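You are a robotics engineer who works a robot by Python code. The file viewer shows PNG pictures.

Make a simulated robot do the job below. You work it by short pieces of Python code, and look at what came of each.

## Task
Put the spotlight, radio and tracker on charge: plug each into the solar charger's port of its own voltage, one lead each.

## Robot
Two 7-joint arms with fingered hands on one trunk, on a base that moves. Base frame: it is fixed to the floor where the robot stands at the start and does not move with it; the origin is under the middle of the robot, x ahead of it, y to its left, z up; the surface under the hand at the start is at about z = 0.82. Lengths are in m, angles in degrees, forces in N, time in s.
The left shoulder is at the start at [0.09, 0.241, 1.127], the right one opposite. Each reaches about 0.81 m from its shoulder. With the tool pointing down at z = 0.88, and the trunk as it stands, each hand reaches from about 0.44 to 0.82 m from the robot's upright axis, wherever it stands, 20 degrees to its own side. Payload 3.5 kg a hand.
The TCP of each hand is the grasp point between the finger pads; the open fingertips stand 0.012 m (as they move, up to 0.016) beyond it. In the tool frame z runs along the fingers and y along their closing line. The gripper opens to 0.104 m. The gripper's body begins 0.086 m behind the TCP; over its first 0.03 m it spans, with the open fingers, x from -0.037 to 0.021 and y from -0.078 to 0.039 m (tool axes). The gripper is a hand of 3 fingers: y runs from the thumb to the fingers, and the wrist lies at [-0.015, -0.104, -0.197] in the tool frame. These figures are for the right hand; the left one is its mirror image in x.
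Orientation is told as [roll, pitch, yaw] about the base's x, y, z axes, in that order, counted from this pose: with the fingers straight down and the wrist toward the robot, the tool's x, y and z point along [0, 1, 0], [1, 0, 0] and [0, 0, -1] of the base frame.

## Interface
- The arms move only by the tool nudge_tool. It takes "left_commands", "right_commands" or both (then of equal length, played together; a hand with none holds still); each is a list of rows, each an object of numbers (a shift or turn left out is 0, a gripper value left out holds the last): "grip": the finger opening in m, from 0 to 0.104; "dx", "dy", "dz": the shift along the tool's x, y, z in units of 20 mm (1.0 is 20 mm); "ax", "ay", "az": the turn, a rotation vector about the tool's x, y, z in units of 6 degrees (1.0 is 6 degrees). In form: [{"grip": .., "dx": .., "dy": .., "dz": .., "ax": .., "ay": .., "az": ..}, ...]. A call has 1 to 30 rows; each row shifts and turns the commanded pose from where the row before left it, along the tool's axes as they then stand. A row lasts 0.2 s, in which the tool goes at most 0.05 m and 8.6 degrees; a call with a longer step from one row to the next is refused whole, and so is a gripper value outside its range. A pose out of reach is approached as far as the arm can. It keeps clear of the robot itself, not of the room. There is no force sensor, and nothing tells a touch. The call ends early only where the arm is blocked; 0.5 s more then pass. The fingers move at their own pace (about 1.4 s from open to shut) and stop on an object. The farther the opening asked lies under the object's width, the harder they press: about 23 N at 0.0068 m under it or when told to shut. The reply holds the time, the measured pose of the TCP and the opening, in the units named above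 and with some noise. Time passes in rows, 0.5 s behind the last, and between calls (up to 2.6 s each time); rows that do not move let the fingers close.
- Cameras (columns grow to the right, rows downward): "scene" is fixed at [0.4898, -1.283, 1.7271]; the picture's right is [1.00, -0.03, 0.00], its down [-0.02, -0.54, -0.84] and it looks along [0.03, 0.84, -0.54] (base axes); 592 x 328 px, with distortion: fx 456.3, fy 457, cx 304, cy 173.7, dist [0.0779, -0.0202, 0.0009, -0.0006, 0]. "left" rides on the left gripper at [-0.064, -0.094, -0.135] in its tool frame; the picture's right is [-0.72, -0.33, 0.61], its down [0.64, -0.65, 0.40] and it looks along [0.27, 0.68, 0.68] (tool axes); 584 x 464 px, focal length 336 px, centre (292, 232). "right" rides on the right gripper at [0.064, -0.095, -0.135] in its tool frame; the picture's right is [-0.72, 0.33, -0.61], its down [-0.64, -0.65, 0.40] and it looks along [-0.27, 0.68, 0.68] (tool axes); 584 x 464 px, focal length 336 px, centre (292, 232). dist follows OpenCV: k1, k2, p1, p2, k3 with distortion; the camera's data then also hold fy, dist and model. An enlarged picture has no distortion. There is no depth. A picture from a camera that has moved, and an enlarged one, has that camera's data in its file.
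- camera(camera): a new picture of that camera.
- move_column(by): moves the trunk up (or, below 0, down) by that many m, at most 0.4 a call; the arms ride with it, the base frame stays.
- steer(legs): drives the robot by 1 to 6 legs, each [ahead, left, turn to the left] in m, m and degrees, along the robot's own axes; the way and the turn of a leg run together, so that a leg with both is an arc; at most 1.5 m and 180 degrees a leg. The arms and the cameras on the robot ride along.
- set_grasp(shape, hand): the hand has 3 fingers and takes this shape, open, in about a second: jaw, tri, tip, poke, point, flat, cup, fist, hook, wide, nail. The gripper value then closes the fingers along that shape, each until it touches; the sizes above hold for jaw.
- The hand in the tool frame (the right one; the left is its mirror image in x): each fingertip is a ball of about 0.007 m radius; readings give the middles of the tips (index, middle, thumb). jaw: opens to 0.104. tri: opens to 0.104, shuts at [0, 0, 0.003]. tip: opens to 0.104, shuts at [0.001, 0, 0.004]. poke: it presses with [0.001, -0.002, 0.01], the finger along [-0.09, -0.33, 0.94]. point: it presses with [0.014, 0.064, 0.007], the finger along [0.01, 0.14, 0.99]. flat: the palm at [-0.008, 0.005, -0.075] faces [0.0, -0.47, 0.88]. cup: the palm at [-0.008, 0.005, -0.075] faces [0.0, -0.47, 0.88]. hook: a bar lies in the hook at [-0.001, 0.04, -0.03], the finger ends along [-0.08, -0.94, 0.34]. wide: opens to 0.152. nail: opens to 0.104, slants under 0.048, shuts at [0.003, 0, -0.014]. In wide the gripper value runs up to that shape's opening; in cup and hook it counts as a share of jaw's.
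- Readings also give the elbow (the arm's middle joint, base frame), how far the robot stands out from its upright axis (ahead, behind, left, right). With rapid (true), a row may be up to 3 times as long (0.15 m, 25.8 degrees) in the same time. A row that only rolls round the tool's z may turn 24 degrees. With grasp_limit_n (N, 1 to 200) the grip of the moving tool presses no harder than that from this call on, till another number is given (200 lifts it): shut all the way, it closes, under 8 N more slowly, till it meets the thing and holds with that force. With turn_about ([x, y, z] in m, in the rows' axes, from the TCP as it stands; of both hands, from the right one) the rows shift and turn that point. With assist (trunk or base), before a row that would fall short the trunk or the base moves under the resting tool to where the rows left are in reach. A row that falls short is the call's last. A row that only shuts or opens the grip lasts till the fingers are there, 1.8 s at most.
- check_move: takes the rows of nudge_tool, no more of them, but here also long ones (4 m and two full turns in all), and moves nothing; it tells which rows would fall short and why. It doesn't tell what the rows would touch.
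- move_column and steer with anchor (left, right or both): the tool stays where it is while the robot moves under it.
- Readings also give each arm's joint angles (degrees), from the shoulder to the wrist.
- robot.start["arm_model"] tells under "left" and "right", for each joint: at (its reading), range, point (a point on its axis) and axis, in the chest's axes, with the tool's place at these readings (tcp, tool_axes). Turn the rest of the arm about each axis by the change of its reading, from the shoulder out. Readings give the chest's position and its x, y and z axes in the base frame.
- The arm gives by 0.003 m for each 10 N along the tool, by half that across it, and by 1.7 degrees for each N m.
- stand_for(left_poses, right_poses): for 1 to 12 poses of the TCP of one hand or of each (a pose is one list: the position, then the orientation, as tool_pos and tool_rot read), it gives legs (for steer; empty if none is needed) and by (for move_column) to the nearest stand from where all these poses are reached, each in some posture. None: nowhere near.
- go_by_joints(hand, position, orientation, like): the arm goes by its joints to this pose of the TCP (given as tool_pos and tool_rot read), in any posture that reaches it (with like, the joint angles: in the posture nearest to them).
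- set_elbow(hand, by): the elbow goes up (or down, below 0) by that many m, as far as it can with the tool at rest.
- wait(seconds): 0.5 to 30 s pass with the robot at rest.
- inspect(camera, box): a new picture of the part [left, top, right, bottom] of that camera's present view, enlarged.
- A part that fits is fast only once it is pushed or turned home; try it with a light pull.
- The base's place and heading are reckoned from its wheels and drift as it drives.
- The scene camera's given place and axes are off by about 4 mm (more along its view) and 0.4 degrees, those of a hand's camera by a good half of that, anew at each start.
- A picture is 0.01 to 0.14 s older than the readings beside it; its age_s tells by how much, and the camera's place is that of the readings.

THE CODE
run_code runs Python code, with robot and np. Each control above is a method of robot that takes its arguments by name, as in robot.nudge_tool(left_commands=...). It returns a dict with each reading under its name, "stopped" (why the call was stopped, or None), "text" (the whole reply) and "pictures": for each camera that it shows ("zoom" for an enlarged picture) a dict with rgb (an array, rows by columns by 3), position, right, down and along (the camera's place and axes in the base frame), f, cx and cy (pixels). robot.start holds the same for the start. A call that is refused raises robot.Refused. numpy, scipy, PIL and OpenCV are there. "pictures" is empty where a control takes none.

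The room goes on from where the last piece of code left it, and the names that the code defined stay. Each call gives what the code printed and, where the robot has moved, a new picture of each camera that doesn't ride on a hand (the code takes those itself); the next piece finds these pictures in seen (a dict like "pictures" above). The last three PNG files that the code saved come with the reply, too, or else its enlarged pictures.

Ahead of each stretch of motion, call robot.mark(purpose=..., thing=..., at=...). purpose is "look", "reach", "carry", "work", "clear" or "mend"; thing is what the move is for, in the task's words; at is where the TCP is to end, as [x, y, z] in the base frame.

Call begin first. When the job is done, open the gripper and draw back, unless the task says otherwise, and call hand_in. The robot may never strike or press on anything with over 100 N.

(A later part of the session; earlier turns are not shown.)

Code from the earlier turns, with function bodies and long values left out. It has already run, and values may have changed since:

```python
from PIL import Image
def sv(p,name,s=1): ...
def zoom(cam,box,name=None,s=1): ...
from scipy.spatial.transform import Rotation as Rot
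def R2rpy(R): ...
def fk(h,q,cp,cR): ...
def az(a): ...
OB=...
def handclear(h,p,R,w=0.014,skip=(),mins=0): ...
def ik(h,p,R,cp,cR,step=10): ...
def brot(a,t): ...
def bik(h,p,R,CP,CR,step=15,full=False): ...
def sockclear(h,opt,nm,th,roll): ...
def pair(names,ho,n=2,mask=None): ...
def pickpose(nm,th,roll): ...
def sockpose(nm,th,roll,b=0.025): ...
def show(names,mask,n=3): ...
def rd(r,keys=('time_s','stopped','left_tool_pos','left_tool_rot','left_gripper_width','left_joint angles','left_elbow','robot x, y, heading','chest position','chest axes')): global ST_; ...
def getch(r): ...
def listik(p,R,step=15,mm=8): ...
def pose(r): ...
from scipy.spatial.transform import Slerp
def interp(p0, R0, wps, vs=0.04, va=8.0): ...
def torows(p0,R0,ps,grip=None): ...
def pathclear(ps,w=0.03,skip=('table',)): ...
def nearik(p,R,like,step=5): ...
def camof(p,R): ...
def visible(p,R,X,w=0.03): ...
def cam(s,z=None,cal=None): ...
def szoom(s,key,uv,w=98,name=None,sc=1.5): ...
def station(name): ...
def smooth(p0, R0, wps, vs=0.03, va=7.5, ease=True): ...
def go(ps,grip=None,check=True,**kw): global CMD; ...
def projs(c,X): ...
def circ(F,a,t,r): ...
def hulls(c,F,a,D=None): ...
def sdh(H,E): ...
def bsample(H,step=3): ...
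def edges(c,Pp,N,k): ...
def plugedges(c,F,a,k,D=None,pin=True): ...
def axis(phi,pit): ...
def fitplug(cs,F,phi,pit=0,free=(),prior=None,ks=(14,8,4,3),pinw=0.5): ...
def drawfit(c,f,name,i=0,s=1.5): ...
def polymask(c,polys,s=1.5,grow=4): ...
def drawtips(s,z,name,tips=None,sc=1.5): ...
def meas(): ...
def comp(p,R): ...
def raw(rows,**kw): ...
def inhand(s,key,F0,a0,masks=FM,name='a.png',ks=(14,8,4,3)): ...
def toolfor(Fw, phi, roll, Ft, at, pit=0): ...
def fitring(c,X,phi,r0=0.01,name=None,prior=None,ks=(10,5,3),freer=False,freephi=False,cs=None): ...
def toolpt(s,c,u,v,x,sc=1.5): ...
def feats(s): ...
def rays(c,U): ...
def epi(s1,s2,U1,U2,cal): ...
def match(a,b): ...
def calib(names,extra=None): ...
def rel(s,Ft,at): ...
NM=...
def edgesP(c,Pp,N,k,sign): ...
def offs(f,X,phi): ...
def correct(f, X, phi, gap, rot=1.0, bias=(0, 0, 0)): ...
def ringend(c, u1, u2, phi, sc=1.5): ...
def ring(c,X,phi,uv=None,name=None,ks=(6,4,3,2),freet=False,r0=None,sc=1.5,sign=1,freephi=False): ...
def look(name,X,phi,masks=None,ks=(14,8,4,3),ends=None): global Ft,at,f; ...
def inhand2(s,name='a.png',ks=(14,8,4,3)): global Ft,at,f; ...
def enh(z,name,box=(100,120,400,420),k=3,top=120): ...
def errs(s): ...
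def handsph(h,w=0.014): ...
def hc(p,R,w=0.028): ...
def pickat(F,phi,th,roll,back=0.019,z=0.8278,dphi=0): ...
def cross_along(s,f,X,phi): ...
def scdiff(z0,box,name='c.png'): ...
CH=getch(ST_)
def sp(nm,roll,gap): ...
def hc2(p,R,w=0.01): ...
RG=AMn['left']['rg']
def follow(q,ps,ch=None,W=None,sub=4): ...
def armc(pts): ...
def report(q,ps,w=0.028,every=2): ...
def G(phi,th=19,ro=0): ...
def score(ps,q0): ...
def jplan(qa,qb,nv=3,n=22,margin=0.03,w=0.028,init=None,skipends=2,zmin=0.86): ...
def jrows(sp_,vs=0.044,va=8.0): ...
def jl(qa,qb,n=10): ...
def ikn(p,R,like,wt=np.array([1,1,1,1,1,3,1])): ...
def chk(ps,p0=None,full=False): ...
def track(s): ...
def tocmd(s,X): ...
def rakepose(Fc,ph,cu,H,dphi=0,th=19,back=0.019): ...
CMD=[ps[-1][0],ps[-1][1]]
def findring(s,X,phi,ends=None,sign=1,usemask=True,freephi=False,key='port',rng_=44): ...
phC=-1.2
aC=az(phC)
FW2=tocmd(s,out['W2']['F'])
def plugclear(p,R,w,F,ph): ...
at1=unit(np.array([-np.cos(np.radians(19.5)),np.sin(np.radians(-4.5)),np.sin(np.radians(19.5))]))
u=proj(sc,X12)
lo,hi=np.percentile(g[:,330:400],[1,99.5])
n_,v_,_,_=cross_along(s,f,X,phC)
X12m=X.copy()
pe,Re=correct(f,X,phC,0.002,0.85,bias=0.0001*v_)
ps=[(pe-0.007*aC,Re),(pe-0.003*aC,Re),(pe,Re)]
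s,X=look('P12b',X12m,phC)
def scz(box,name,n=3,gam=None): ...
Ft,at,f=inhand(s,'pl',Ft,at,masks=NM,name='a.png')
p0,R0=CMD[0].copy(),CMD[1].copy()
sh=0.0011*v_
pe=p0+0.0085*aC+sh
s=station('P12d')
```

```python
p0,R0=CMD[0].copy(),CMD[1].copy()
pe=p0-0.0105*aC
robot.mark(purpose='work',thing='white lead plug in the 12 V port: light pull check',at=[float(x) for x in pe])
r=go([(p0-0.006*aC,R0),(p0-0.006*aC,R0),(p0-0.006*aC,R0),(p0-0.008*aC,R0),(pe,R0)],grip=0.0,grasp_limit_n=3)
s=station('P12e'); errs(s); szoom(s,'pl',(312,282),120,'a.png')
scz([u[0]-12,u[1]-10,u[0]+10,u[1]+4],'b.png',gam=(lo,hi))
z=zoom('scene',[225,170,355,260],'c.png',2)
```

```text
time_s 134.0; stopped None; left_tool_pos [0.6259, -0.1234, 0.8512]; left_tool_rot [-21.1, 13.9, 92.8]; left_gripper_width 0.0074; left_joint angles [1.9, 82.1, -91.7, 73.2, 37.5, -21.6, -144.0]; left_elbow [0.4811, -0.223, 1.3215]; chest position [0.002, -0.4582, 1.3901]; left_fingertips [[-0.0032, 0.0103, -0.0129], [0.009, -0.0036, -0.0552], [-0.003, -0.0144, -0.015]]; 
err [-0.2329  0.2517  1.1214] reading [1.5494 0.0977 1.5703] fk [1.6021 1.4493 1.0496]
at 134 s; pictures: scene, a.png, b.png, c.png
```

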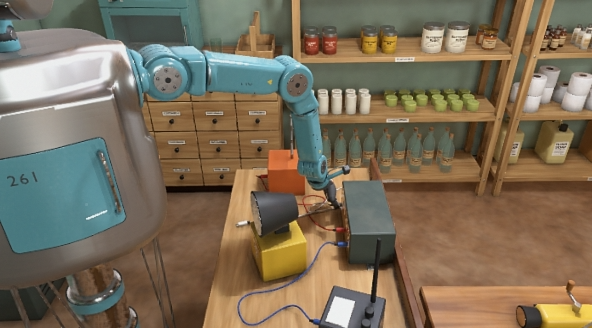

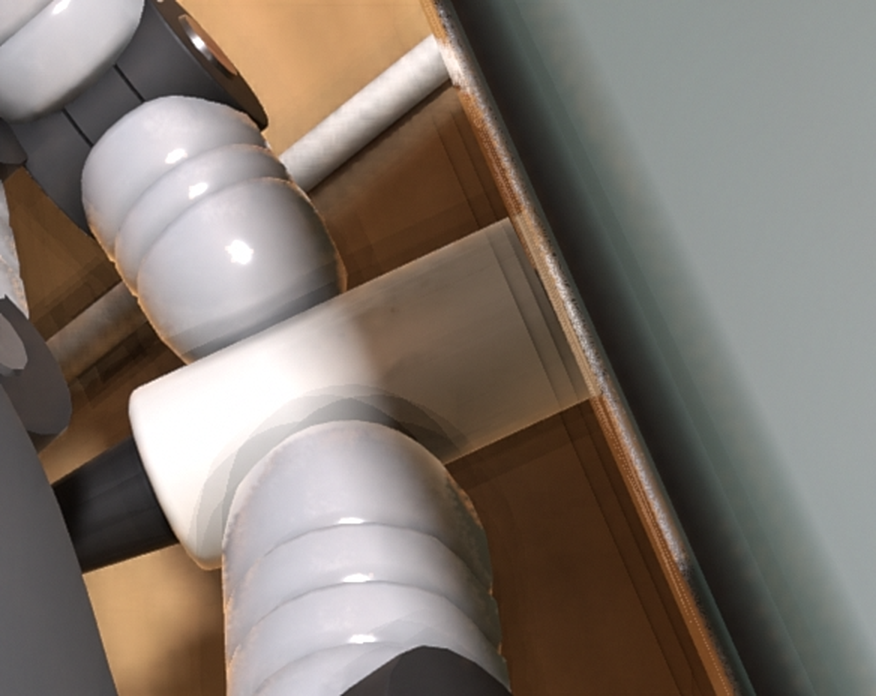

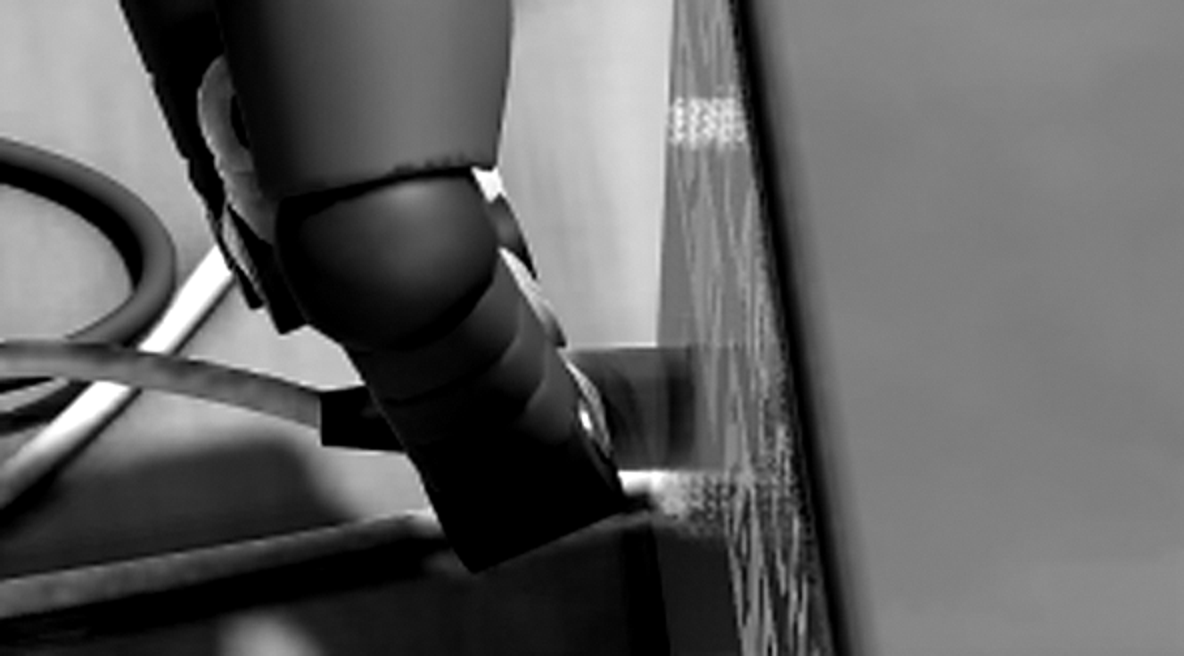

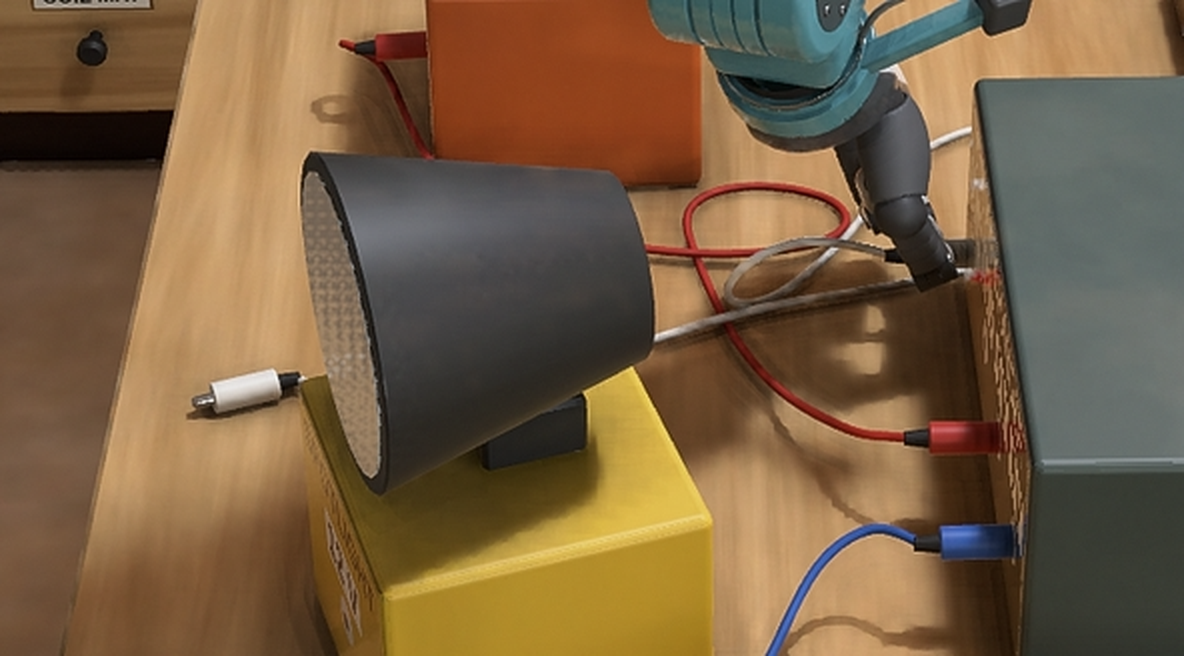

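```python
OB['plug12']=lambda X: OB['plug9'](X-np.array([0.004,0.186,0]))
q0=np.array(ST_['left_joint angles'],float)
XS=np.array([0.384,-0.342,0.861]); phS=16.5; aS=az(phS)
def pathW2(dphi,hz=0.02):
    ph_,Rh=pickat(FW2,198.7,19,0,back=0.020,z=0.828,dphi=dphi)
    p0,R0=CMD[0].copy(),CMD[1].copy()
    w1=(p0-0.010*aC+[0,0.005,0.032],R0)
    Rm=G(-80,19,-5); sl=Slerp([0,0.5,1],Rot.from_matrix([R0,Rm,Rh]))
    wps=[w1,(np.array([0.575,-0.135,0.905]),sl(0.2).as_matrix()),(np.array([0.48,-0.15,0.91]),sl(0.5).as_matrix()),(np.array([0.385,-0.155,0.885]),sl(0.83).as_matrix()),(ph_+[0.003,0,hz+0.018],sl(0.98).as_matrix()),(ph_+[0,0,hz],Rh)]
    pa=p0-0.002*aC+[0,0.002,0.010]
    return [(pa,R0)]+smooth(pa,R0,wps,0.035,8),ph_,Rh
for dphi in (0,3,6):
    ps,ph_,Rh=pathW2(dphi); o=follow(q0,ps+[(ph_,Rh)])
    print(dphi,len(ps),chk(ps+[(ph_,Rh)]),pathclear(ps[2:],0.026),hc(ph_,Rh,0.026),np.round(o[-1][0]),min(a[0][6] for a in o),min(armc(a[2])[0] for a in o))
ps,ph_,Rh=pathW2(3); qk=follow(q0,ps+[(ph_,Rh)])[-1][0]
Fn=np.array([-0.021,-0.004,-0.0065])
def pathS(p0,R0,roll,Fn,an,gap=0.017):
    pe,Re=toolfor(XS-(gap+0.009)*aS,phS,roll,Fn,an)
    Rm=G(-70,19,roll*0.5); sl=Slerp([0,0.5,1],Rot.from_matrix([R0,Rm,Re]))
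    wps=[(p0+[-0.004,-0.008,0.02],sl(0.08).as_matrix()),(np.array([0.305,-0.205,0.868]),sl(0.4).as_matrix()),(np.array([0.30,-0.275,0.868]),sl(0.72).as_matrix()),(pe-0.022*aS+[0,0.008,0.006],sl(0.96).as_matrix()),(pe,Re)]
    return smooth(p0,R0,wps,0.024,8),pe,Re
for roll in (0,5,10,15,20):
    ps2,pe,Re=pathS(ph_+[0,0,0.018],Rh,roll,Fn,at1); pf,_=toolfor(XS+0.003*aS,phS,roll,Fn,at1)
    o=follow(qk,[(ph_+[0,0,0.018],Rh)]+ps2+[(pf,Re)])
    print(roll,len(ps2),pathclear(ps2,0.008),hc(pe,Re,0.008),hc2(pf,Re,0.008),np.round(o[-1][0]),max(a[1] for a in o),min(armc(a[2])[0] for a in o))
```

```text
0 25 OK (0.0295, 'charger', 10, 'row', 0, 23) (0.039, 'tracker', 34) [ -14.   58. -116.   58.  -99.  -76. -167.] -170.13325981179202 0.06797840250933784
3 25 OK (0.0294, 'charger', 10, 'row', 0, 23) (0.041, 'tracker', 34) [ -15.   58. -115.   58.  -97.  -76. -166.] -169.32432242360784 0.06888664651218004
6 24 OK (0.0295, 'charger', 10, 'row', 0, 22) (0.044, 'tracker', 34) [ -15.   58. -115.   58.  -95.  -77. -165.] -168.43663995982678 0.0703290836065034
0 25 (0.0253, 'lamp', 35, 'row', 24, 25) (0.025, 'lamp', 35) (0.01598019559581098, 'spot', 3) [ -16.   44.  -35.  107.   30. -107. -140.] 5.042213640089328e-13 0.011017850834562103
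5 25 (0.0358, 'lamp', 35, 'row', 24, 25) (0.036, 'lamp', 35) (0.01600215144512305, 'spot', 3) [ -14.   41.  -35.  103.   30. -112. -143.] 0.00013958181433780151 0.00959700200379382
10 25 (0.0366, 'spot', 2, 'row', 24, 25) (0.037, 'spot', 2) (0.01602692545378579, 'spot', 3) [ -21.   18.   -9.   99.   -2. -115. -172.] 0.03498421977993136 0.054097358436824755
15 25 (0.0366, 'spot', 2, 'row', 24, 25) (0.037, 'spot', 2) (0.016054329076634295, 'spot', 3) [ -17.   18.  -12.   95.   -1. -115. -172.] 0.050141400033476544 0.05107759459892934
20 25 (0.0366, 'spot', 2, 'row', 24, 25) (0.037, 'spot', 2) (0.016084153755551896, 'spot', 3) [ -14.   18.  -14.   90.    0. -115. -172.] 0.06450256960466584 0.04785728330094553
at 134 s; pictures: scene
```

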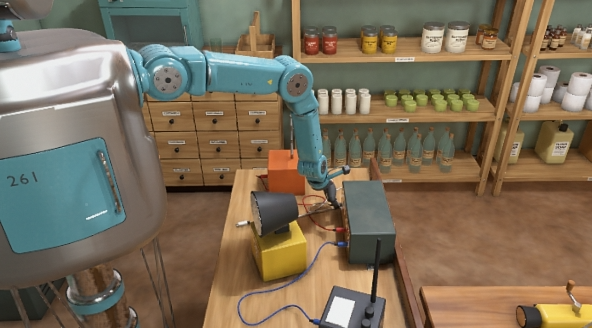

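```python
print(CH)
print(fk('left',q0,*CH)[2].round(3))
for roll in (0,10,20):
    pf,Re=toolfor(XS-0.003*aS,phS,roll,Fn,at1); print('roll',roll,hc2(pf,Re,0.008),hc(pf-0.02*aS,Re,0.008))
    try: listik(pf,Re)
    except Exception as e: print(e)
```

```text
(array([ 0.0018, -0.4586,  1.3901]), array([[ 0.4706,  0.8822,  0.0131],
       [-0.8819,  0.4708, -0.0242],
       [-0.0275, -0.0002,  0.9996]]))
[[ 0.164 -0.395  1.39 ]
 [ 0.223 -0.363  1.39 ]
 [ 0.303 -0.321  1.377]
 [ 0.483 -0.224  1.32 ]
 [ 0.52  -0.202  1.236]
 [ 0.543 -0.185  1.049]
 [ 0.558 -0.162  1.001]]
roll 0 (0.018158211744381713, 'lamp', 27) (0.024, 'lamp', 35)
     [  58   47 -136  107   67  -66 -104] 10 40 [ 0.49 -0.41  1.25]
     [  58   47 -136  107 -113   66   76] 10 40 [ 0.49 -0.41  1.25]
     [ -26   -8   14  107  -31 -107  161] 8 12 [ 0.14 -0.28  1.11]
     [-26  -8  14 107 149 107 -19] 8 12 [ 0.14 -0.28  1.11]
     [  23   57  -89  107   53  -88 -117] 27 13 [ 0.46 -0.31  1.21]
     [  23   57  -89  107 -127   88   63] 27 13 [ 0.46 -0.31  1.21]
     [  43   54 -115  107   61  -77 -110] 31 26 [ 0.48 -0.36  1.23]
     [  43   54 -115  107 -119   77   70] 31 26 [ 0.48 -0.36  1.23]
roll 10 (0.022026696992170768, 'spot', 3) (0.034, 'spot', 2)
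     [  49   48 -122   99   75  -78 -116] 25 40 [ 0.48 -0.4   1.23]
     [  49   48 -122   99 -105   78   64] 25 40 [ 0.48 -0.4   1.23]
     [  33   51 -100   99   66  -89 -120] 25 22 [ 0.47 -0.35  1.21]
     [  33   51 -100   99 -114   89   60] 25 22 [ 0.47 -0.35  1.21]
roll 20 (0.022083925293936872, 'spot', 3) (0.034, 'spot', 2)
     [  39   45 -108   90   78  -92 -125] 23 34 [ 0.46 -0.39  1.2 ]
     [  39   45 -108   90 -102   92   55] 23 34 [ 0.46 -0.39  1.2 ]
     [  51   40 -127   90   88  -81 -124] 19 54 [ 0.46 -0.43  1.22]
     [  51   40 -127   90  -92   81   56] 19 54 [ 0.46 -0.43  1.22]
     [  25   46  -87   90   67 -102 -129] 13 14 [ 0.44 -0.35  1.18]
     [  25   46  -87   90 -113  102   51] 13 14 [ 0.44 -0.35  1.18]
at 134 s; pictures: none, as the robot has not moved
```

```python
ps,ph_,Rh=pathW2(4)
print(chk(ps,full=True))
qk=follow(q0,ps+[(ph_,Rh),(ph_+[0,0,0.018],Rh)])[-1][0]
ps2,pe,Re=pathS(ph_+[0,0,0.018],Rh,8,Fn,at1)
report(qk,ps2,0.008,2)
print('postures at the lift pose'); listik(ph_+[0,0,0.018],Rh,step=10,mm=2)
print('postures at the stop before the socket'); listik(pe,Re,step=10)
for k in (8,13,18):
    print('row',k); listik(*ps2[k],step=10)
```

```text
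every row is in reach
left fingertips at the last pose, as now bent (base frame): [[0.337, -0.165, 0.847], [0.355, -0.143, 0.883], [0.328, -0.143, 0.849]]
0 [ 0.331 -0.159  0.841] [ -16   63 -115   69  -94  -78 -169] err 0 (0.059, 'tracker', 32) arm 0.095 tr ant
2 [ 0.327 -0.166  0.853] [ -18   64 -112   76  -86  -81 -169] err 0 (0.079, 'spot', 11) arm 0.117 tr ant
4 [ 0.321 -0.175  0.86 ] [ -21   63 -109   83  -78  -85 -168] err 0 (0.079, 'spot', 11) arm 0.142 tr ant
6 [ 0.314 -0.185  0.865] [ -23   62 -105   90  -68  -89 -167] err 0 (0.08, 'spot', 11) arm 0.165 tr ant
8 [ 0.307 -0.197  0.867] [ -25   59 -101   96  -58  -94 -165] err 0 (0.081, 'spot', 11) arm 0.158 lamp
10 [ 0.304 -0.211  0.868] [ -25   57  -95  103  -47  -98 -163] err 0 (0.079, 'spot', 10) arm 0.145 lamp
12 [ 0.302 -0.23   0.868] [ -25   54  -88  109  -35 -102 -160] err 0 (0.071, 'spot', 10) arm 0.128 lamp
14 [ 0.301 -0.251  0.868] [ -24   51  -79  114  -22 -107 -158] err 0 (0.063, 'spot', 10) arm 0.109 lamp
16 [ 0.3   -0.273  0.868] [ -23   47  -69  116  -10 -111 -154] err 0 (0.057, 'spot', 10) arm 0.091 lamp
18 [ 0.302 -0.3    0.866] [ -21   42  -59  116    2 -115 -151] err 2 (0.052, 'spot', 10) arm 0.072 lamp
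20 [ 0.308 -0.329  0.862] [  -6   44  -66  112   25 -115 -136] err 0 (0.055, 'spot', 10) arm 0.034 lamp
22 [ 0.316 -0.346  0.856] [  -5   41  -56  107   32 -115 -134] err 0 (0.057, 'spot', 10) arm 0.024 lamp
24 [ 0.341 -0.35   0.848] [  -7   41  -45  102   36 -113 -136] err 0 (0.037, 'spot', 2) arm 0.012 lamp
postures at the lift pose
     [ -23    3  102   64   51 -105 -109] 10 44 [ 0.2  -0.23  1.12]
     [ -23    3  102   64 -129  105   71] 10 44 [ 0.2  -0.23  1.12]
     [ -28    2   93   64   60 -100 -106] 14 44 [ 0.19 -0.21  1.13]
     [ -28    2   93   64 -120  100   74] 14 44 [ 0.19 -0.21  1.13]
     [ -33    2   85   64   68  -95 -104] 19 44 [ 0.18 -0.2   1.14]
     [ -33    2   85   64 -112   95   76] 19 44 [ 0.18 -0.2   1.14]
     [ -38    3   77   64   77  -90 -102] 24 44 [ 0.17 -0.18  1.15]
     [ -38    3   77   64 -103   90   78] 24 44 [ 0.17 -0.18  1.15]
     [ -43    4   68   64   85  -85 -101] 23 44 [ 0.17 -0.16  1.17]
     [-43   4  68  64 -95  85  79] 23 44 [ 0.17 -0.16  1.17]
     [ -47    7   60   64   93  -79 -101] 18 44 [ 0.17 -0.15  1.18]
     [-47   7  60  64 -87  79  79] 18 44 [ 0.17 -0.15  1.18]
     [ -52    9   52   64  102  -74 -102] 14 44 [ 0.18 -0.13  1.2 ]
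     [-52   9  52  64 -78  74  78] 14 44 [ 0.18 -0.13  1.2 ]
     [ -55   13   44   64  111  -68 -104] 10 44 [ 0.19 -0.12  1.21]
     [-55  13  44  64 -69  68  76] 10 44 [ 0.19 -0.12  1.21]
     [ -59   17   36   64  120  -63 -106] 7 44 [ 0.2  -0.11  1.23]
     [-59  17  36  64 -60  63  74] 7 44 [ 0.2  -0.11  1.23]
     [ -62   21   29   64  130  -59 -110] 4 44 [ 0.22 -0.1   1.24]
     [-62  21  29  64 -50  59  70] 4 44 [ 0.22 -0.1   1.24]
     [ -64   51  -23   64 -156  -52 -148] 2 44 [ 0.34 -0.11  1.28]
     [-64  51 -23  64  24  52  32] 2 44 [ 0.34 -0.11  1.28]
     [ -60   55  -35   64 -144  -54 -154] 6 44 [ 0.36 -0.12  1.28]
     [-60  55 -35  64  36  54  26] 6 44 [ 0.36 -0.12  1.28]
     [ -53   59  -48   64 -133  -58 -159] 12 44 [ 0.38 -0.13  1.27]
     [-53  59 -48  64  47  58  21] 12 44 [ 0.38 -0.13  1.27]
     [ 127  121  132   64 -133  -58 -159] 13 44 [ 0.38 -0.13  1.27]
     [127 121 132  64  47  58  21] 15 44 [ 0.38 -0.13  1.27]
     [ -45   62  -65   64 -122  -62 -163] 9 44 [ 0.39 -0.15  1.27]
     [-45  62 -65  64  58  62  17] 21 44 [ 0.39 -0.15  1.27]
     [ 135  118  115   64 -122  -62 -163] 9 44 [ 0.39 -0.15  1.27]
     [135 118 115  64  58  62  17] 28 44 [ 0.39 -0.15  1.27]
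     [ -34   63  -83   64 -113  -67 -166] 6 44 [ 0.41 -0.16  1.26]
     [-34  63 -83  64  67  67  14] 31 44 [ 0.41 -0.16  1.26]
     [ 146  117   97   64 -113  -67 -166] 6 44 [ 0.41 -0.16  1.26]
     [146 117  97  64  67  67  14] 24 44 [ 0.41 -0.16  1.26]
     [ -23   63 -101   64 -104  -72 -168] 4 44 [ 0.42 -0.18  1.24]
     [ -23   63 -101   64   76   72   12] 42 44 [ 0.42 -0.18  1.24]
     [ 157  117   79   64 -104  -72 -168] 4 44 [ 0.42 -0.18  1.24]
     [157 117  79  64  76  72  12] 12 44 [ 0.42 -0.18  1.24]
     [ -12   61 -119   64  -95  -78 -169] 3 44 [ 0.42 -0.2   1.23]
     [ -12   61 -119   64   85   78   11] 27 44 [ 0.42 -0.2   1.23]
     [ 168  119   61   64  -95  -78 -169] 2 44 [ 0.42 -0.2   1.23]
     [168 119  61  64  85  78  11] 2 44 [ 0.42 -0.2   1.23]
     [  -4   58 -135   64  -87  -83 -169] 3 44 [ 0.42 -0.21  1.22]
     [  -4   58 -135   64   93   83   11] 12 44 [ 0.42 -0.21  1.22]
     [ -13    6  118   64   31 -112 -118] 2 44 [ 0.23 -0.26  1.11]
     [ -13    6  118   64 -149  112   62] 2 44 [ 0.23 -0.26  1.11]
     [ -18    4  110   64   41 -109 -113] 6 44 [ 0.21 -0.25  1.11]
     [ -18    4  110   64 -139  109   67] 6 44 [ 0.21 -0.25  1.11]
postures at the stop before the socket
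     [  54   42 -131  102   77  -72 -109] 15 57 [ 0.47 -0.43  1.23]
     [  54   42 -131  102 -103   72   71] 15 57 [ 0.47 -0.43  1.23]
     [  24   50  -89  102   60  -94 -118] 20 19 [ 0.45 -0.34  1.19]
     [  24   50  -89  102 -120   94   62] 20 19 [ 0.45 -0.34  1.19]
     [  35   49 -104  102   66  -87 -115] 27 30 [ 0.46 -0.37  1.2 ]
     [  35   49 -104  102 -114   87   65] 27 30 [ 0.46 -0.37  1.2 ]
     [  46   47 -119  102   71  -80 -112] 28 43 [ 0.47 -0.4   1.22]
     [  46   47 -119  102 -109   80   68] 28 43 [ 0.47 -0.4   1.22]
row 8
     [119 126 130  96 104  74   6] 16 184 [ 0.35 -0.11  1.28]
     [-50  58 -66  96 110  81   9] 15 176 [ 0.37 -0.13  1.27]
     [130 122 114  96 110  81   9] 24 176 [ 0.37 -0.13  1.27]
     [-37  60 -84  96 116  88  12] 26 161 [ 0.39 -0.15  1.25]
     [143 120  96  96 116  88  12] 26 161 [ 0.39 -0.15  1.25]
     [ -23   59 -104   96  123   95   16] 20 143 [ 0.4  -0.18  1.23]
     [157 121  76  96 123  95  16] 12 143 [ 0.4  -0.18  1.23]
     [ -10   56 -121   96  -50 -101 -160] 12 124 [ 0.41 -0.2   1.21]
     [ -10   56 -121   96  130  101   20] 14 124 [ 0.41 -0.2   1.21]
     [  -1   52 -136   96  -43 -107 -154] 8 99 [ 0.41 -0.23  1.19]
     [  -1   52 -136   96  137  107   26] 8 99 [ 0.41 -0.23  1.19]
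row 13
     [-56  42 -42 112 133  89   1] 10 88 [ 0.3  -0.11  1.24]
     [124 138 138 112 133  89   1] 8 88 [ 0.3  -0.11  1.24]
     [-47  47 -54 112 139  95   7] 18 88 [ 0.33 -0.13  1.23]
     [133 133 126 112 139  95   7] 14 88 [ 0.33 -0.13  1.23]
     [-37  51 -68 112 145 100  14] 14 88 [ 0.36 -0.15  1.22]
     [143 129 112 112 145 100  14] 14 88 [ 0.36 -0.15  1.22]
     [ -24   53  -84  112  -28 -105 -159] 10 88 [ 0.38 -0.18  1.2 ]
     [-24  53 -84 112 152 105  21] 10 88 [ 0.38 -0.18  1.2 ]
     [ 156  127   96  112  -28 -105 -159] 10 88 [ 0.38 -0.18  1.2 ]
     [156 127  96 112 152 105  21] 10 88 [ 0.38 -0.18  1.2 ]
row 18
     [-51  -4  -6 116 -48 -91 154] 15 20 [ 0.1  -0.18  1.18]
     [-51  -4  -6 116 132  91 -26] 15 20 [ 0.1  -0.18  1.18]
     [-49   4 -12 116 -42 -97 160] 11 36 [ 0.13 -0.16  1.18]
     [-49   4 -12 116 138  97 -20] 16 36 [ 0.13 -0.16  1.18]
     [-47  12 -18 116 144 103 -13] 12 47 [ 0.17 -0.16  1.17]
     [  27   44 -118  116   36 -103 -114] 11 26 [ 0.43 -0.35  1.17]
     [  27   44 -118  116 -144  103   66] 11 26 [ 0.43 -0.35  1.17]
     [  36   39 -130  116   42  -98 -107] 17 36 [ 0.43 -0.39  1.17]
     [  36   39 -130  116 -138   98   73] 17 36 [ 0.43 -0.39  1.17]
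at 134 s; pictures: scene
```

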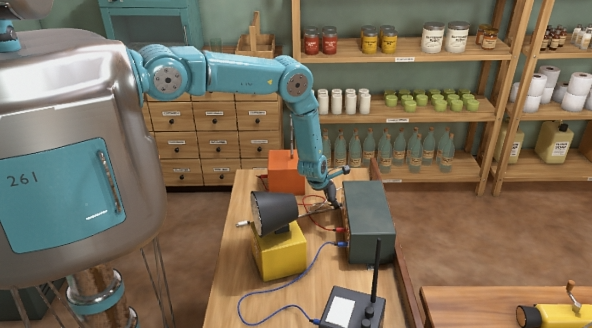

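```python
pl=ph_+[0,0,0.04]
qa=follow(qk,[(pl,Rh)])[-1][0]
pe,Re=toolfor(XS-0.05*aS+[0,0,0.012],phS,8,Fn,at1)
sols=[(q,mg) for q,mg,E,W,Sh in ik('left',pe,Re,*CH,5) if q[5]<0 and -135<q[2]<-100 and q[0]<90 and q[4]>0]
for q,mg in sols: print(np.round(q),round(mg),armc(fk('left',q,*CH)[2]))
qb=sols[len(sols)//2][0]
print(np.round(qa),np.round(qb))
for t in np.linspace(0,1,13):
    q=qa+(qb-qa)*t; p,R,pts,_=fk('left',q,*CH); print(round(t,2),p.round(3),np.round(R2rpy(R)),hc(p,R,0.008),round(armc(pts)[0],3))
```

```text
[  33.   48. -101.  105.   65.  -91. -111.] 24 (0.050922418417691524, 'lamp', 4)
[  39.   47. -108.  105.   68.  -87. -109.] 28 (0.05789615271552257, 'lamp', 4)
[  44.   45. -115.  105.   71.  -83. -108.] 32 (0.06542508746925688, 'lamp', 4)
[  49.   44. -122.  105.   73.  -80. -106.] 25 (0.07335403829092432, 'lamp', 4)
[  53.   41. -128.  105.   76.  -76. -105.] 19 (0.08155678872315447, 'lamp', 4)
[  57.   39. -133.  105.   79.  -72. -104.] 14 (0.08924995166980122, 'lamp', 5)
[ -14.   66. -116.   71.  -98.  -77. -171.] [  49.   44. -122.  105.   73.  -80. -106.]
0.0 [ 0.332 -0.157  0.854] [-19.   0. -67.] (0.061, 'tracker', 32) 0.083
0.08 [ 0.367 -0.2    0.831] [-18.  -2. -50.] (0.036, 'spot', 11) 0.1
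0.17 [ 0.4   -0.235  0.815] [-19.  -4. -33.] (0.002, 'spot', 11) 0.113
0.25 [ 0.429 -0.261  0.803] [-21.  -5. -16.] (-0.019, 'spot', 11) 0.081
0.33 [ 0.449 -0.28   0.794] [-23.  -5.   1.] (-0.019, 'spot', 14) 0.045
0.42 [ 0.461 -0.294  0.787] [-25.  -3.  17.] (-0.023, 'spot', 5) 0.01
0.5 [ 0.464 -0.305  0.783] [-27.  -1.  33.] (-0.037, 'spot', 6) -0.022
0.58 [ 0.456 -0.313  0.781] [-27.   1.  48.] (-0.047, 'spot', 7) -0.023
0.67 [ 0.44  -0.322  0.784] [-25.   2.  63.] (-0.043, 'spot', 29) -0.022
0.75 [ 0.416 -0.33   0.792] [-24.   2.  76.] (-0.033, 'spot', 28) -0.006
0.83 [ 0.386 -0.339  0.806] [-22.   0.  89.] (-0.017, 'spot', 11) 0.017
0.92 [ 0.353 -0.348  0.829] [-20.  -3. 101.] (0.023, 'spot', 10) 0.044
1.0 [ 0.318 -0.357  0.86 ] [-20.  -8. 111.] (0.055, 'lamp', 35) 0.073
at 134 s; pictures: none, as the robot has not moved
```

```python
import time
t0=time.time()
pl=ph_+[0,0,0.018]
def mkS(x,p0,R0,roll=10,Fn=Fn,an=at1,gap=0.02):
    pe,Re=toolfor(XS-(gap+0.009)*aS,phS,roll,Fn,an)
    x=np.array(x).reshape(-1,6)
    wps=[(np.array(v[:3]),G(v[3],v[4],v[5])) for v in x]+[(pe,Re)]
    return smooth(p0,R0,wps,0.024,8.3)
def evalS(ps,q,W=None,ret=False):
    o=follow(q,ps,sub=2,W=W); Q=np.array([a[0] for a in o]); mg=np.minimum(Q-RG[:,0],RG[:,1]-Q)
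    hcl=min(handclear('left',p,R,0.008,('table',))[0] for p,R in ps[::2]); tb=min(handclear('left',p,R,0.008)[0] for p,R in ps[2::2]); ac=min(armc(a[2])[0] for a in o[::2]+o[-1:])
    cost=len(ps)*0.5+max(0,0.033-hcl)*1000+max(0,0.025-tb)*1000+max(0,0.05-ac)*700+max(0,12-mg[:,5].min())*1.0+max(0,10-mg[:,2].min())+max(0,2-mg[:,6].min())*3+max(a[1] for a in o)*3000
    return (cost,len(ps),hcl,tb,ac,mg.min(0).round(),Q[-1].round()) if ret else cost
cands={
 'turn first':[[0.345,-0.16,0.865,-110,19,0],[0.36,-0.165,0.87,-20,19,0],[0.315,-0.27,0.87,10,19,5]],
 'turn first, out':[[0.38,-0.15,0.865,-100,19,0],[0.40,-0.165,0.87,0,19,-10],[0.315,-0.25,0.87,16,15,0]],
 'turn late':[[0.32,-0.22,0.865,-150,19,0],[0.30,-0.31,0.87,-100,19,0],[0.305,-0.35,0.865,-20,19,5]],
 'upright':[[0.335,-0.175,0.865,-115,10,-15],[0.33,-0.21,0.87,-50,5,-25],[0.31,-0.29,0.87,0,10,-10]],
}
for k,x in cands.items(): print(k,evalS(mkS(x,pl,Rh),qk,ret=True))
print(time.time()-t0)
```

```text
turn first (np.float64(82.90919270032413), 29, 0.012473996550829411, 0.012473996550829411, 0.009332385811894307, array([41., 67., 32., 25., 70.,  5.,  5.]), array([   1.,   44.,  -57.,  100.,   45., -110., -130.]))
turn first, out (np.float64(142.6380713372929), 33, -0.02077663593805438, -0.02077663593805438, 0.014387518500727454, array([43., 69., 32., 23., 70., 10.,  6.]), array([  10.,   47.,  -69.,  100.,   52., -105., -125.]))
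turn late (np.float64(168.42833186884718), 28, 0.010798108114856158, 0.010798108114856158, 0.01074538877148732, array([ 0., 67.,  0., 26., 47.,  0.,  0.]), array([   5.,   45.,  -62.,  100.,   49., -108., -127.]))
upright (np.float64(74.540538931725), 27, 0.012185211410260542, 0.012185211410260542, 0.016729628506782307, array([52., 67., 32., 17., 70., 12.,  1.]), array([  12.,   47.,  -72.,  100.,   54., -103., -124.]))
1.5467329025268555
at 134 s; pictures: none, as the robot has not moved
```

```python
for gap,dy in ((0.045,0.0),(0.06,0.01)):
  for roll in (3,10):
    pe,Re=toolfor(XS-(gap+0.009)*aS+[0,dy,0.004],phS,roll,Fn,at1); print('gap',gap,'roll',roll,pe.round(3),hc(pe,Re,0.008))
    for q,mg,E,W,Sh in ik('left',pe,Re,*CH,10):
        if q[5]<0 and -147<q[2]<-20 and q[0]<90 and q[4]>-30 and q[1]<90: print('   ',np.round(q),round(mg),E.round(3),round(armc(fk('left',q,*CH)[2])[0],3))
```

```text
gap 0.045 roll 3 [ 0.314 -0.359  0.852] (0.05, 'lamp', 35)
    [  62.   34. -144.  107.   76.  -62.  -97.] 3 [ 0.46  -0.479  1.24 ] 0.097
    [ -13.   36.  -40.  107.   28. -115. -135.] 0 [ 0.346 -0.247  1.138] 0.032
    [  -6.   42.  -51.  107.   36. -110. -128.] 5 [ 0.379 -0.263  1.149] 0.023
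    [   3.   46.  -63.  107.   44. -105. -121.] 10 [ 0.407 -0.285  1.162] 0.02
    [  13.   49.  -78.  107.   51.  -99. -115.] 16 [ 0.431 -0.311  1.175] 0.026
    [  25.   49.  -93.  107.   57.  -92. -110.] 23 [ 0.449 -0.341  1.188] 0.039
    [  37.   48. -108.  107.   62.  -85. -106.] 30 [ 0.461 -0.374  1.202] 0.053
    [  47.   44. -122.  107.   67.  -77. -102.] 25 [ 0.467 -0.408  1.216] 0.068
    [  55.   40. -133.  107.   72.  -70.  -99.] 14 [ 0.467 -0.444  1.228] 0.084
gap 0.045 roll 10 [ 0.314 -0.358  0.853] (0.061, 'lamp', 35)
    [  57.   36. -135.  102.   83.  -70. -106.] 12 [ 0.458 -0.463  1.226] 0.093
    [  62.   30. -145.  102.   88.  -62. -106.] 2 [ 0.449 -0.496  1.238] 0.106
    [   0.   41.  -57.  102.   44. -113. -127.] 2 [ 0.386 -0.288  1.145] 0.014
    [   9.   44.  -69.  102.   52. -107. -121.] 8 [ 0.411 -0.31   1.158] 0.019
    [  20.   46.  -83.  102.   59. -100. -117.] 15 [ 0.432 -0.336  1.171] 0.028
    [  30.   46.  -98.  102.   65.  -93. -113.] 22 [ 0.447 -0.365  1.185] 0.043
    [  40.   44. -111.  102.   71.  -86. -110.] 29 [ 0.457 -0.397  1.199] 0.061
    [  49.   40. -124.  102.   77.  -78. -108.] 23 [ 0.46  -0.43   1.213] 0.076
gap 0.06 roll 3 [ 0.3   -0.354  0.852] (0.054, 'lamp', 35)
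    [ -11.   38.  -46.  108.   31. -113. -129.] 2 [ 0.357 -0.251  1.142] 0.031
    [  -3.   43.  -58.  108.   39. -108. -122.] 7 [ 0.388 -0.271  1.152] 0.024
    [   7.   46.  -71.  108.   46. -102. -116.] 13 [ 0.414 -0.295  1.164] 0.023
    [  18.   48.  -86.  108.   53.  -96. -110.] 19 [ 0.435 -0.324  1.176] 0.03
    [  30.   48. -101.  108.   58.  -89. -105.] 26 [ 0.451 -0.356  1.189] 0.043
    [  41.   45. -115.  108.   63.  -81. -101.] 32 [ 0.46  -0.391  1.202] 0.059
    [  50.   41. -127.  108.   68.  -74.  -98.] 20 [ 0.463 -0.427  1.215] 0.074
    [  57.   36. -138.  108.   73.  -66.  -95.] 9 [ 0.459 -0.462  1.227] 0.091
gap 0.06 roll 10 [ 0.299 -0.352  0.853] (0.063, 'lamp', 35)
    [  58.   32. -140.  103.   84.  -66. -103.] 7 [ 0.449 -0.48   1.225] 0.1
    [   3.   42.  -63.  103.   47. -110. -122.] 5 [ 0.393 -0.295  1.148] 0.016
    [  13.   44.  -76.  103.   54. -104. -117.] 11 [ 0.416 -0.32   1.16 ] 0.022
    [  23.   45.  -90.  103.   61.  -97. -113.] 18 [ 0.435 -0.348  1.173] 0.033
    [  34.   44. -104.  103.   67.  -90. -109.] 25 [ 0.448 -0.379  1.187] 0.048
    [  43.   42. -117.  103.   73.  -82. -106.] 30 [ 0.454 -0.412  1.2  ] 0.067
    [  52.   37. -129.  103.   78.  -74. -104.] 18 [ 0.455 -0.446  1.213] 0.083
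at 134 s; pictures: none, as the robot has not moved
```

```python
ps,ph_,Rh=pathW2(4,hz=0.016)
print(len(ps),chk(ps),pathclear(ps[2:],0.026))
if pathclear(ps[2:],0.026)[0]>0.015 and chk(ps)=='OK':
    robot.mark(purpose='clear',thing='white lead plug in the 12 V port',at=[float(x) for x in ps[2][0]])
    raw([dict(grip=0.026)],grasp_limit_n=10)
    robot.mark(purpose='reach',thing='free plug of the white lead',at=[float(x) for x in ph_])
    r=go(ps)
    s=station('W2h'); errs(s); sv(s['full'],'b.png',1.5)
    z=szoom(s,'pl',(318,292),120)
    c=polymask(cam(s,s['z']['pl']),[[(150,470),(400,420),(500,520),(500,690),(150,690)]])
    fr=fitplug([c],FW2+[0,0,0.001],198.7,0,prior=lambda F,ph,pit:[(F[2]-0.8265)*1000*1,pit*3],ks=(20,12,8,4,3))
    print(fr['F'],fr['phi']%360,fr['pit'],fr['med'],tocmd(s,fr['F'])); drawfit(c,fr,'a.png')
    zoom('scene',[300,185,360,255],'c.png',1.5)
```

```text
25 OK (0.0294, 'charger', 10, 'row', 0, 23)
time_s 135.4; stopped None; left_tool_pos [0.6235, -0.1222, 0.8497]; left_tool_rot [-21.0, 14.0, 92.8]; left_gripper_width 0.0253; left_joint angles [1.8, 82.1, -91.7, 73.4, 37.4, -21.6, -143.8]; left_elbow [0.4811, -0.223, 1.3215]; chest position [0.0018, -0.4582, 1.3901]; left_fingertips [[-0.0019, 0.0204, -0.0131], [0.0081, -0.0036, -0.0478], [-0.0031, -0.0212, -0.0157]]; 
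time_s 141.0; stopped None; left_tool_pos [0.3312, -0.1558, 0.8294]; left_tool_rot [-19.2, 0.1, -67.5]; left_gripper_width 0.0256; left_joint angles [-12.8, 60.7, -118.7, 63.0, -95.7, -77.8, -167.8]; left_elbow [0.4174, -0.1963, 1.23]; chest position [0.001, -0.4593, 1.3907]; left_fingertips [[-0.0019, 0.0204, -0.0131], [0.0081, -0.0036, -0.0478], [-0.0014, -0.0206, -0.0155]]; 
err [ 0.2523 -0.7272  0.2931] reading [-0.7805  0.8334 -0.3597] fk [-0.6841  0.1803 -0.1283]
[ 0.3154 -0.1638  0.8268] 198.94145972810617 -0.20345440915545224 0.028118233405223236 [ 0.3148 -0.1629  0.8264]
at 141 s; pictures: scene, b.png, a.png, c.png
```

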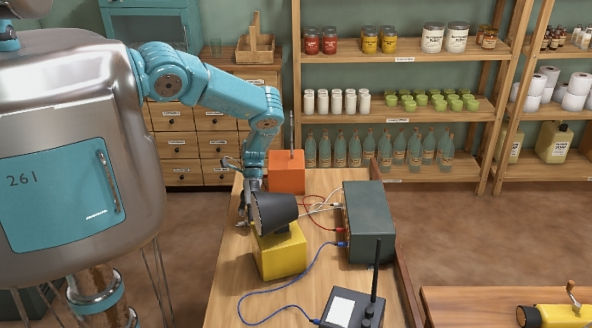

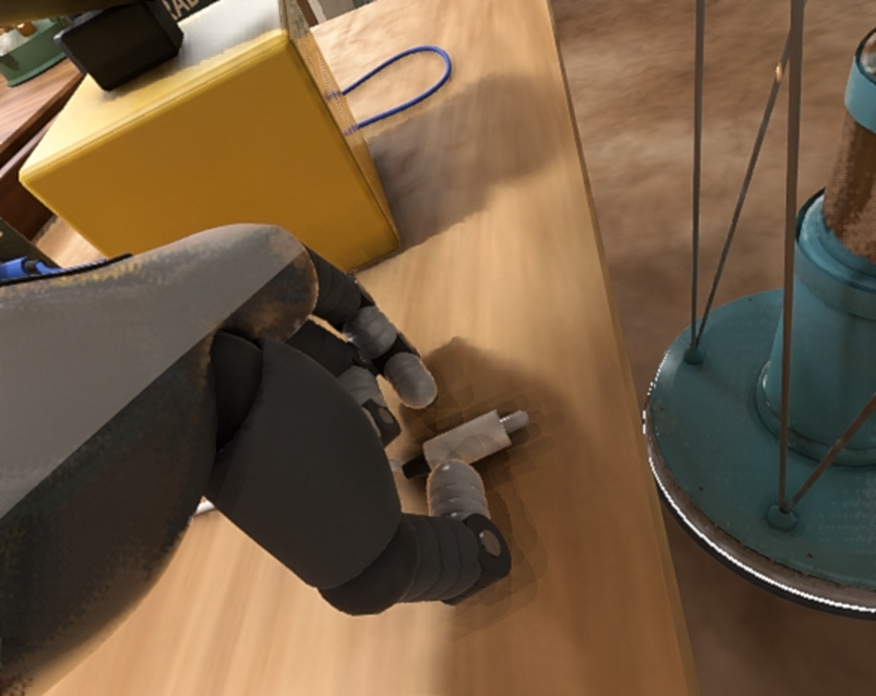

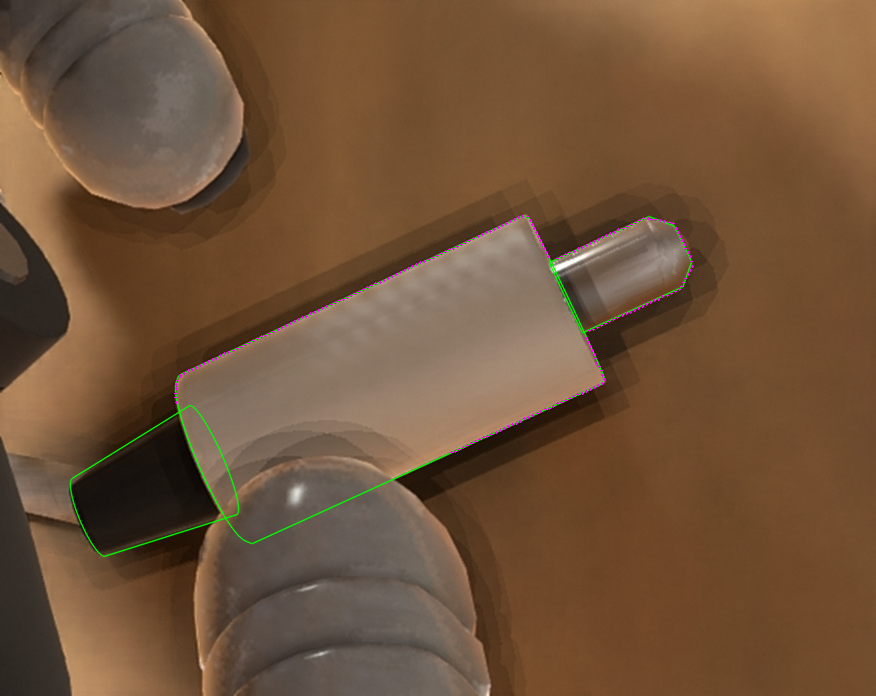

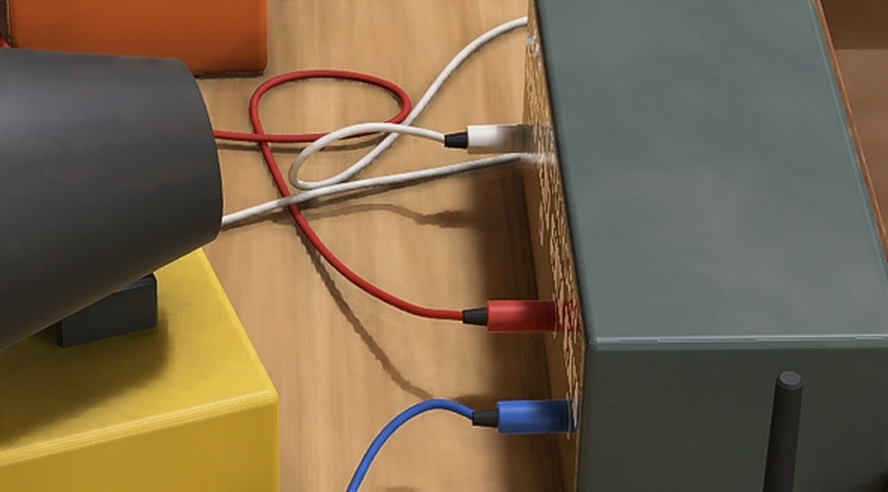

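```python
Fc=tocmd(s,fr['F']); Fc[2]=0.8265
pk,Rk=pickat(Fc,198.9,19,0,back=0.0192,z=0.8282,dphi=3.5)
robot.mark(purpose='reach',thing='free plug of the white lead',at=[float(x) for x in pk])
r=go([(pk+[0,0,0.006],Rk),(pk,Rk)])
s=station('W2k'); errs(s); z=szoom(s,'pl',(312,282),120,'b.png')
Ft,at,f=inhand(s,'pl',s['R'].T@(Fc+[0,0,0.0005]-s['p']),s['R'].T@az(198.9),masks=NM,name=None)
for t in s['tips'][[0,2]]:
    d=s['p']+s['R']@t-f['F']; print('back %.1f lat %.1f up %.1f'%(-d@az(198.9)*1000,d@az(288.9)*1000,d[2]*1000))
ups=[(s['p']+s['R']@t-f['F'])[2] for t in s['tips'][[0,2]]]
if -0.001<np.mean(ups)<0.0032:
    raw([dict(grip=0.0)],grasp_limit_n=5)
    s=station('W2c'); z=szoom(s,'pl',(312,282),120,'a.png'); print(s['w'])
```

```text
time_s 141.6; stopped None; left_tool_pos [0.3299, -0.1578, 0.8144]; left_tool_rot [-19.2, 0.1, -67.4]; left_gripper_width 0.0256; left_joint angles [-13.3, 57.8, -118.1, 58.5, -95.1, -77.3, -165.8]; left_elbow [0.4113, -0.1953, 1.2141]; chest position [0.0008, -0.4591, 1.3907]; left_fingertips [[-0.0019, 0.0204, -0.0131], [0.0081, -0.0036, -0.0478], [-0.0014, -0.0206, -0.0155]]; 
err [-0.4124  0.0304  1.7042] reading [-0.9689 -0.223   0.4403] fk [-0.1243 -0.3243  1.048 ]
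world F [ 0.3146 -0.1622  0.8279] phi -160.86 pit -0.61 | tool F [-19.502   -1.7496  -6.1966] tilt 19.76 side -3.37 sd [0.0335 0.0755 0.1161 0.2241 0.315 ] 167
back 20.2 lat 20.9 up 0.8
back 18.9 lat -20.1 up 2.8
time_s 143.1; stopped None; left_tool_pos [0.33, -0.1578, 0.8145]; left_tool_rot [-19.1, 0.1, -67.4]; left_gripper_width 0.0072; left_joint angles [-13.3, 57.8, -118.1, 58.7, -95.1, -77.2, -165.9]; left_elbow [0.4103, -0.1956, 1.217]; chest position [0.0009, -0.4592, 1.3907]; left_fingertips [[-0.0044, 0.009, -0.0128], [0.0092, -0.0035, -0.0502], [-0.0025, -0.0127, -0.0158]]; 
0.0072
at 143 s; pictures: scene, b.png, a.png
```

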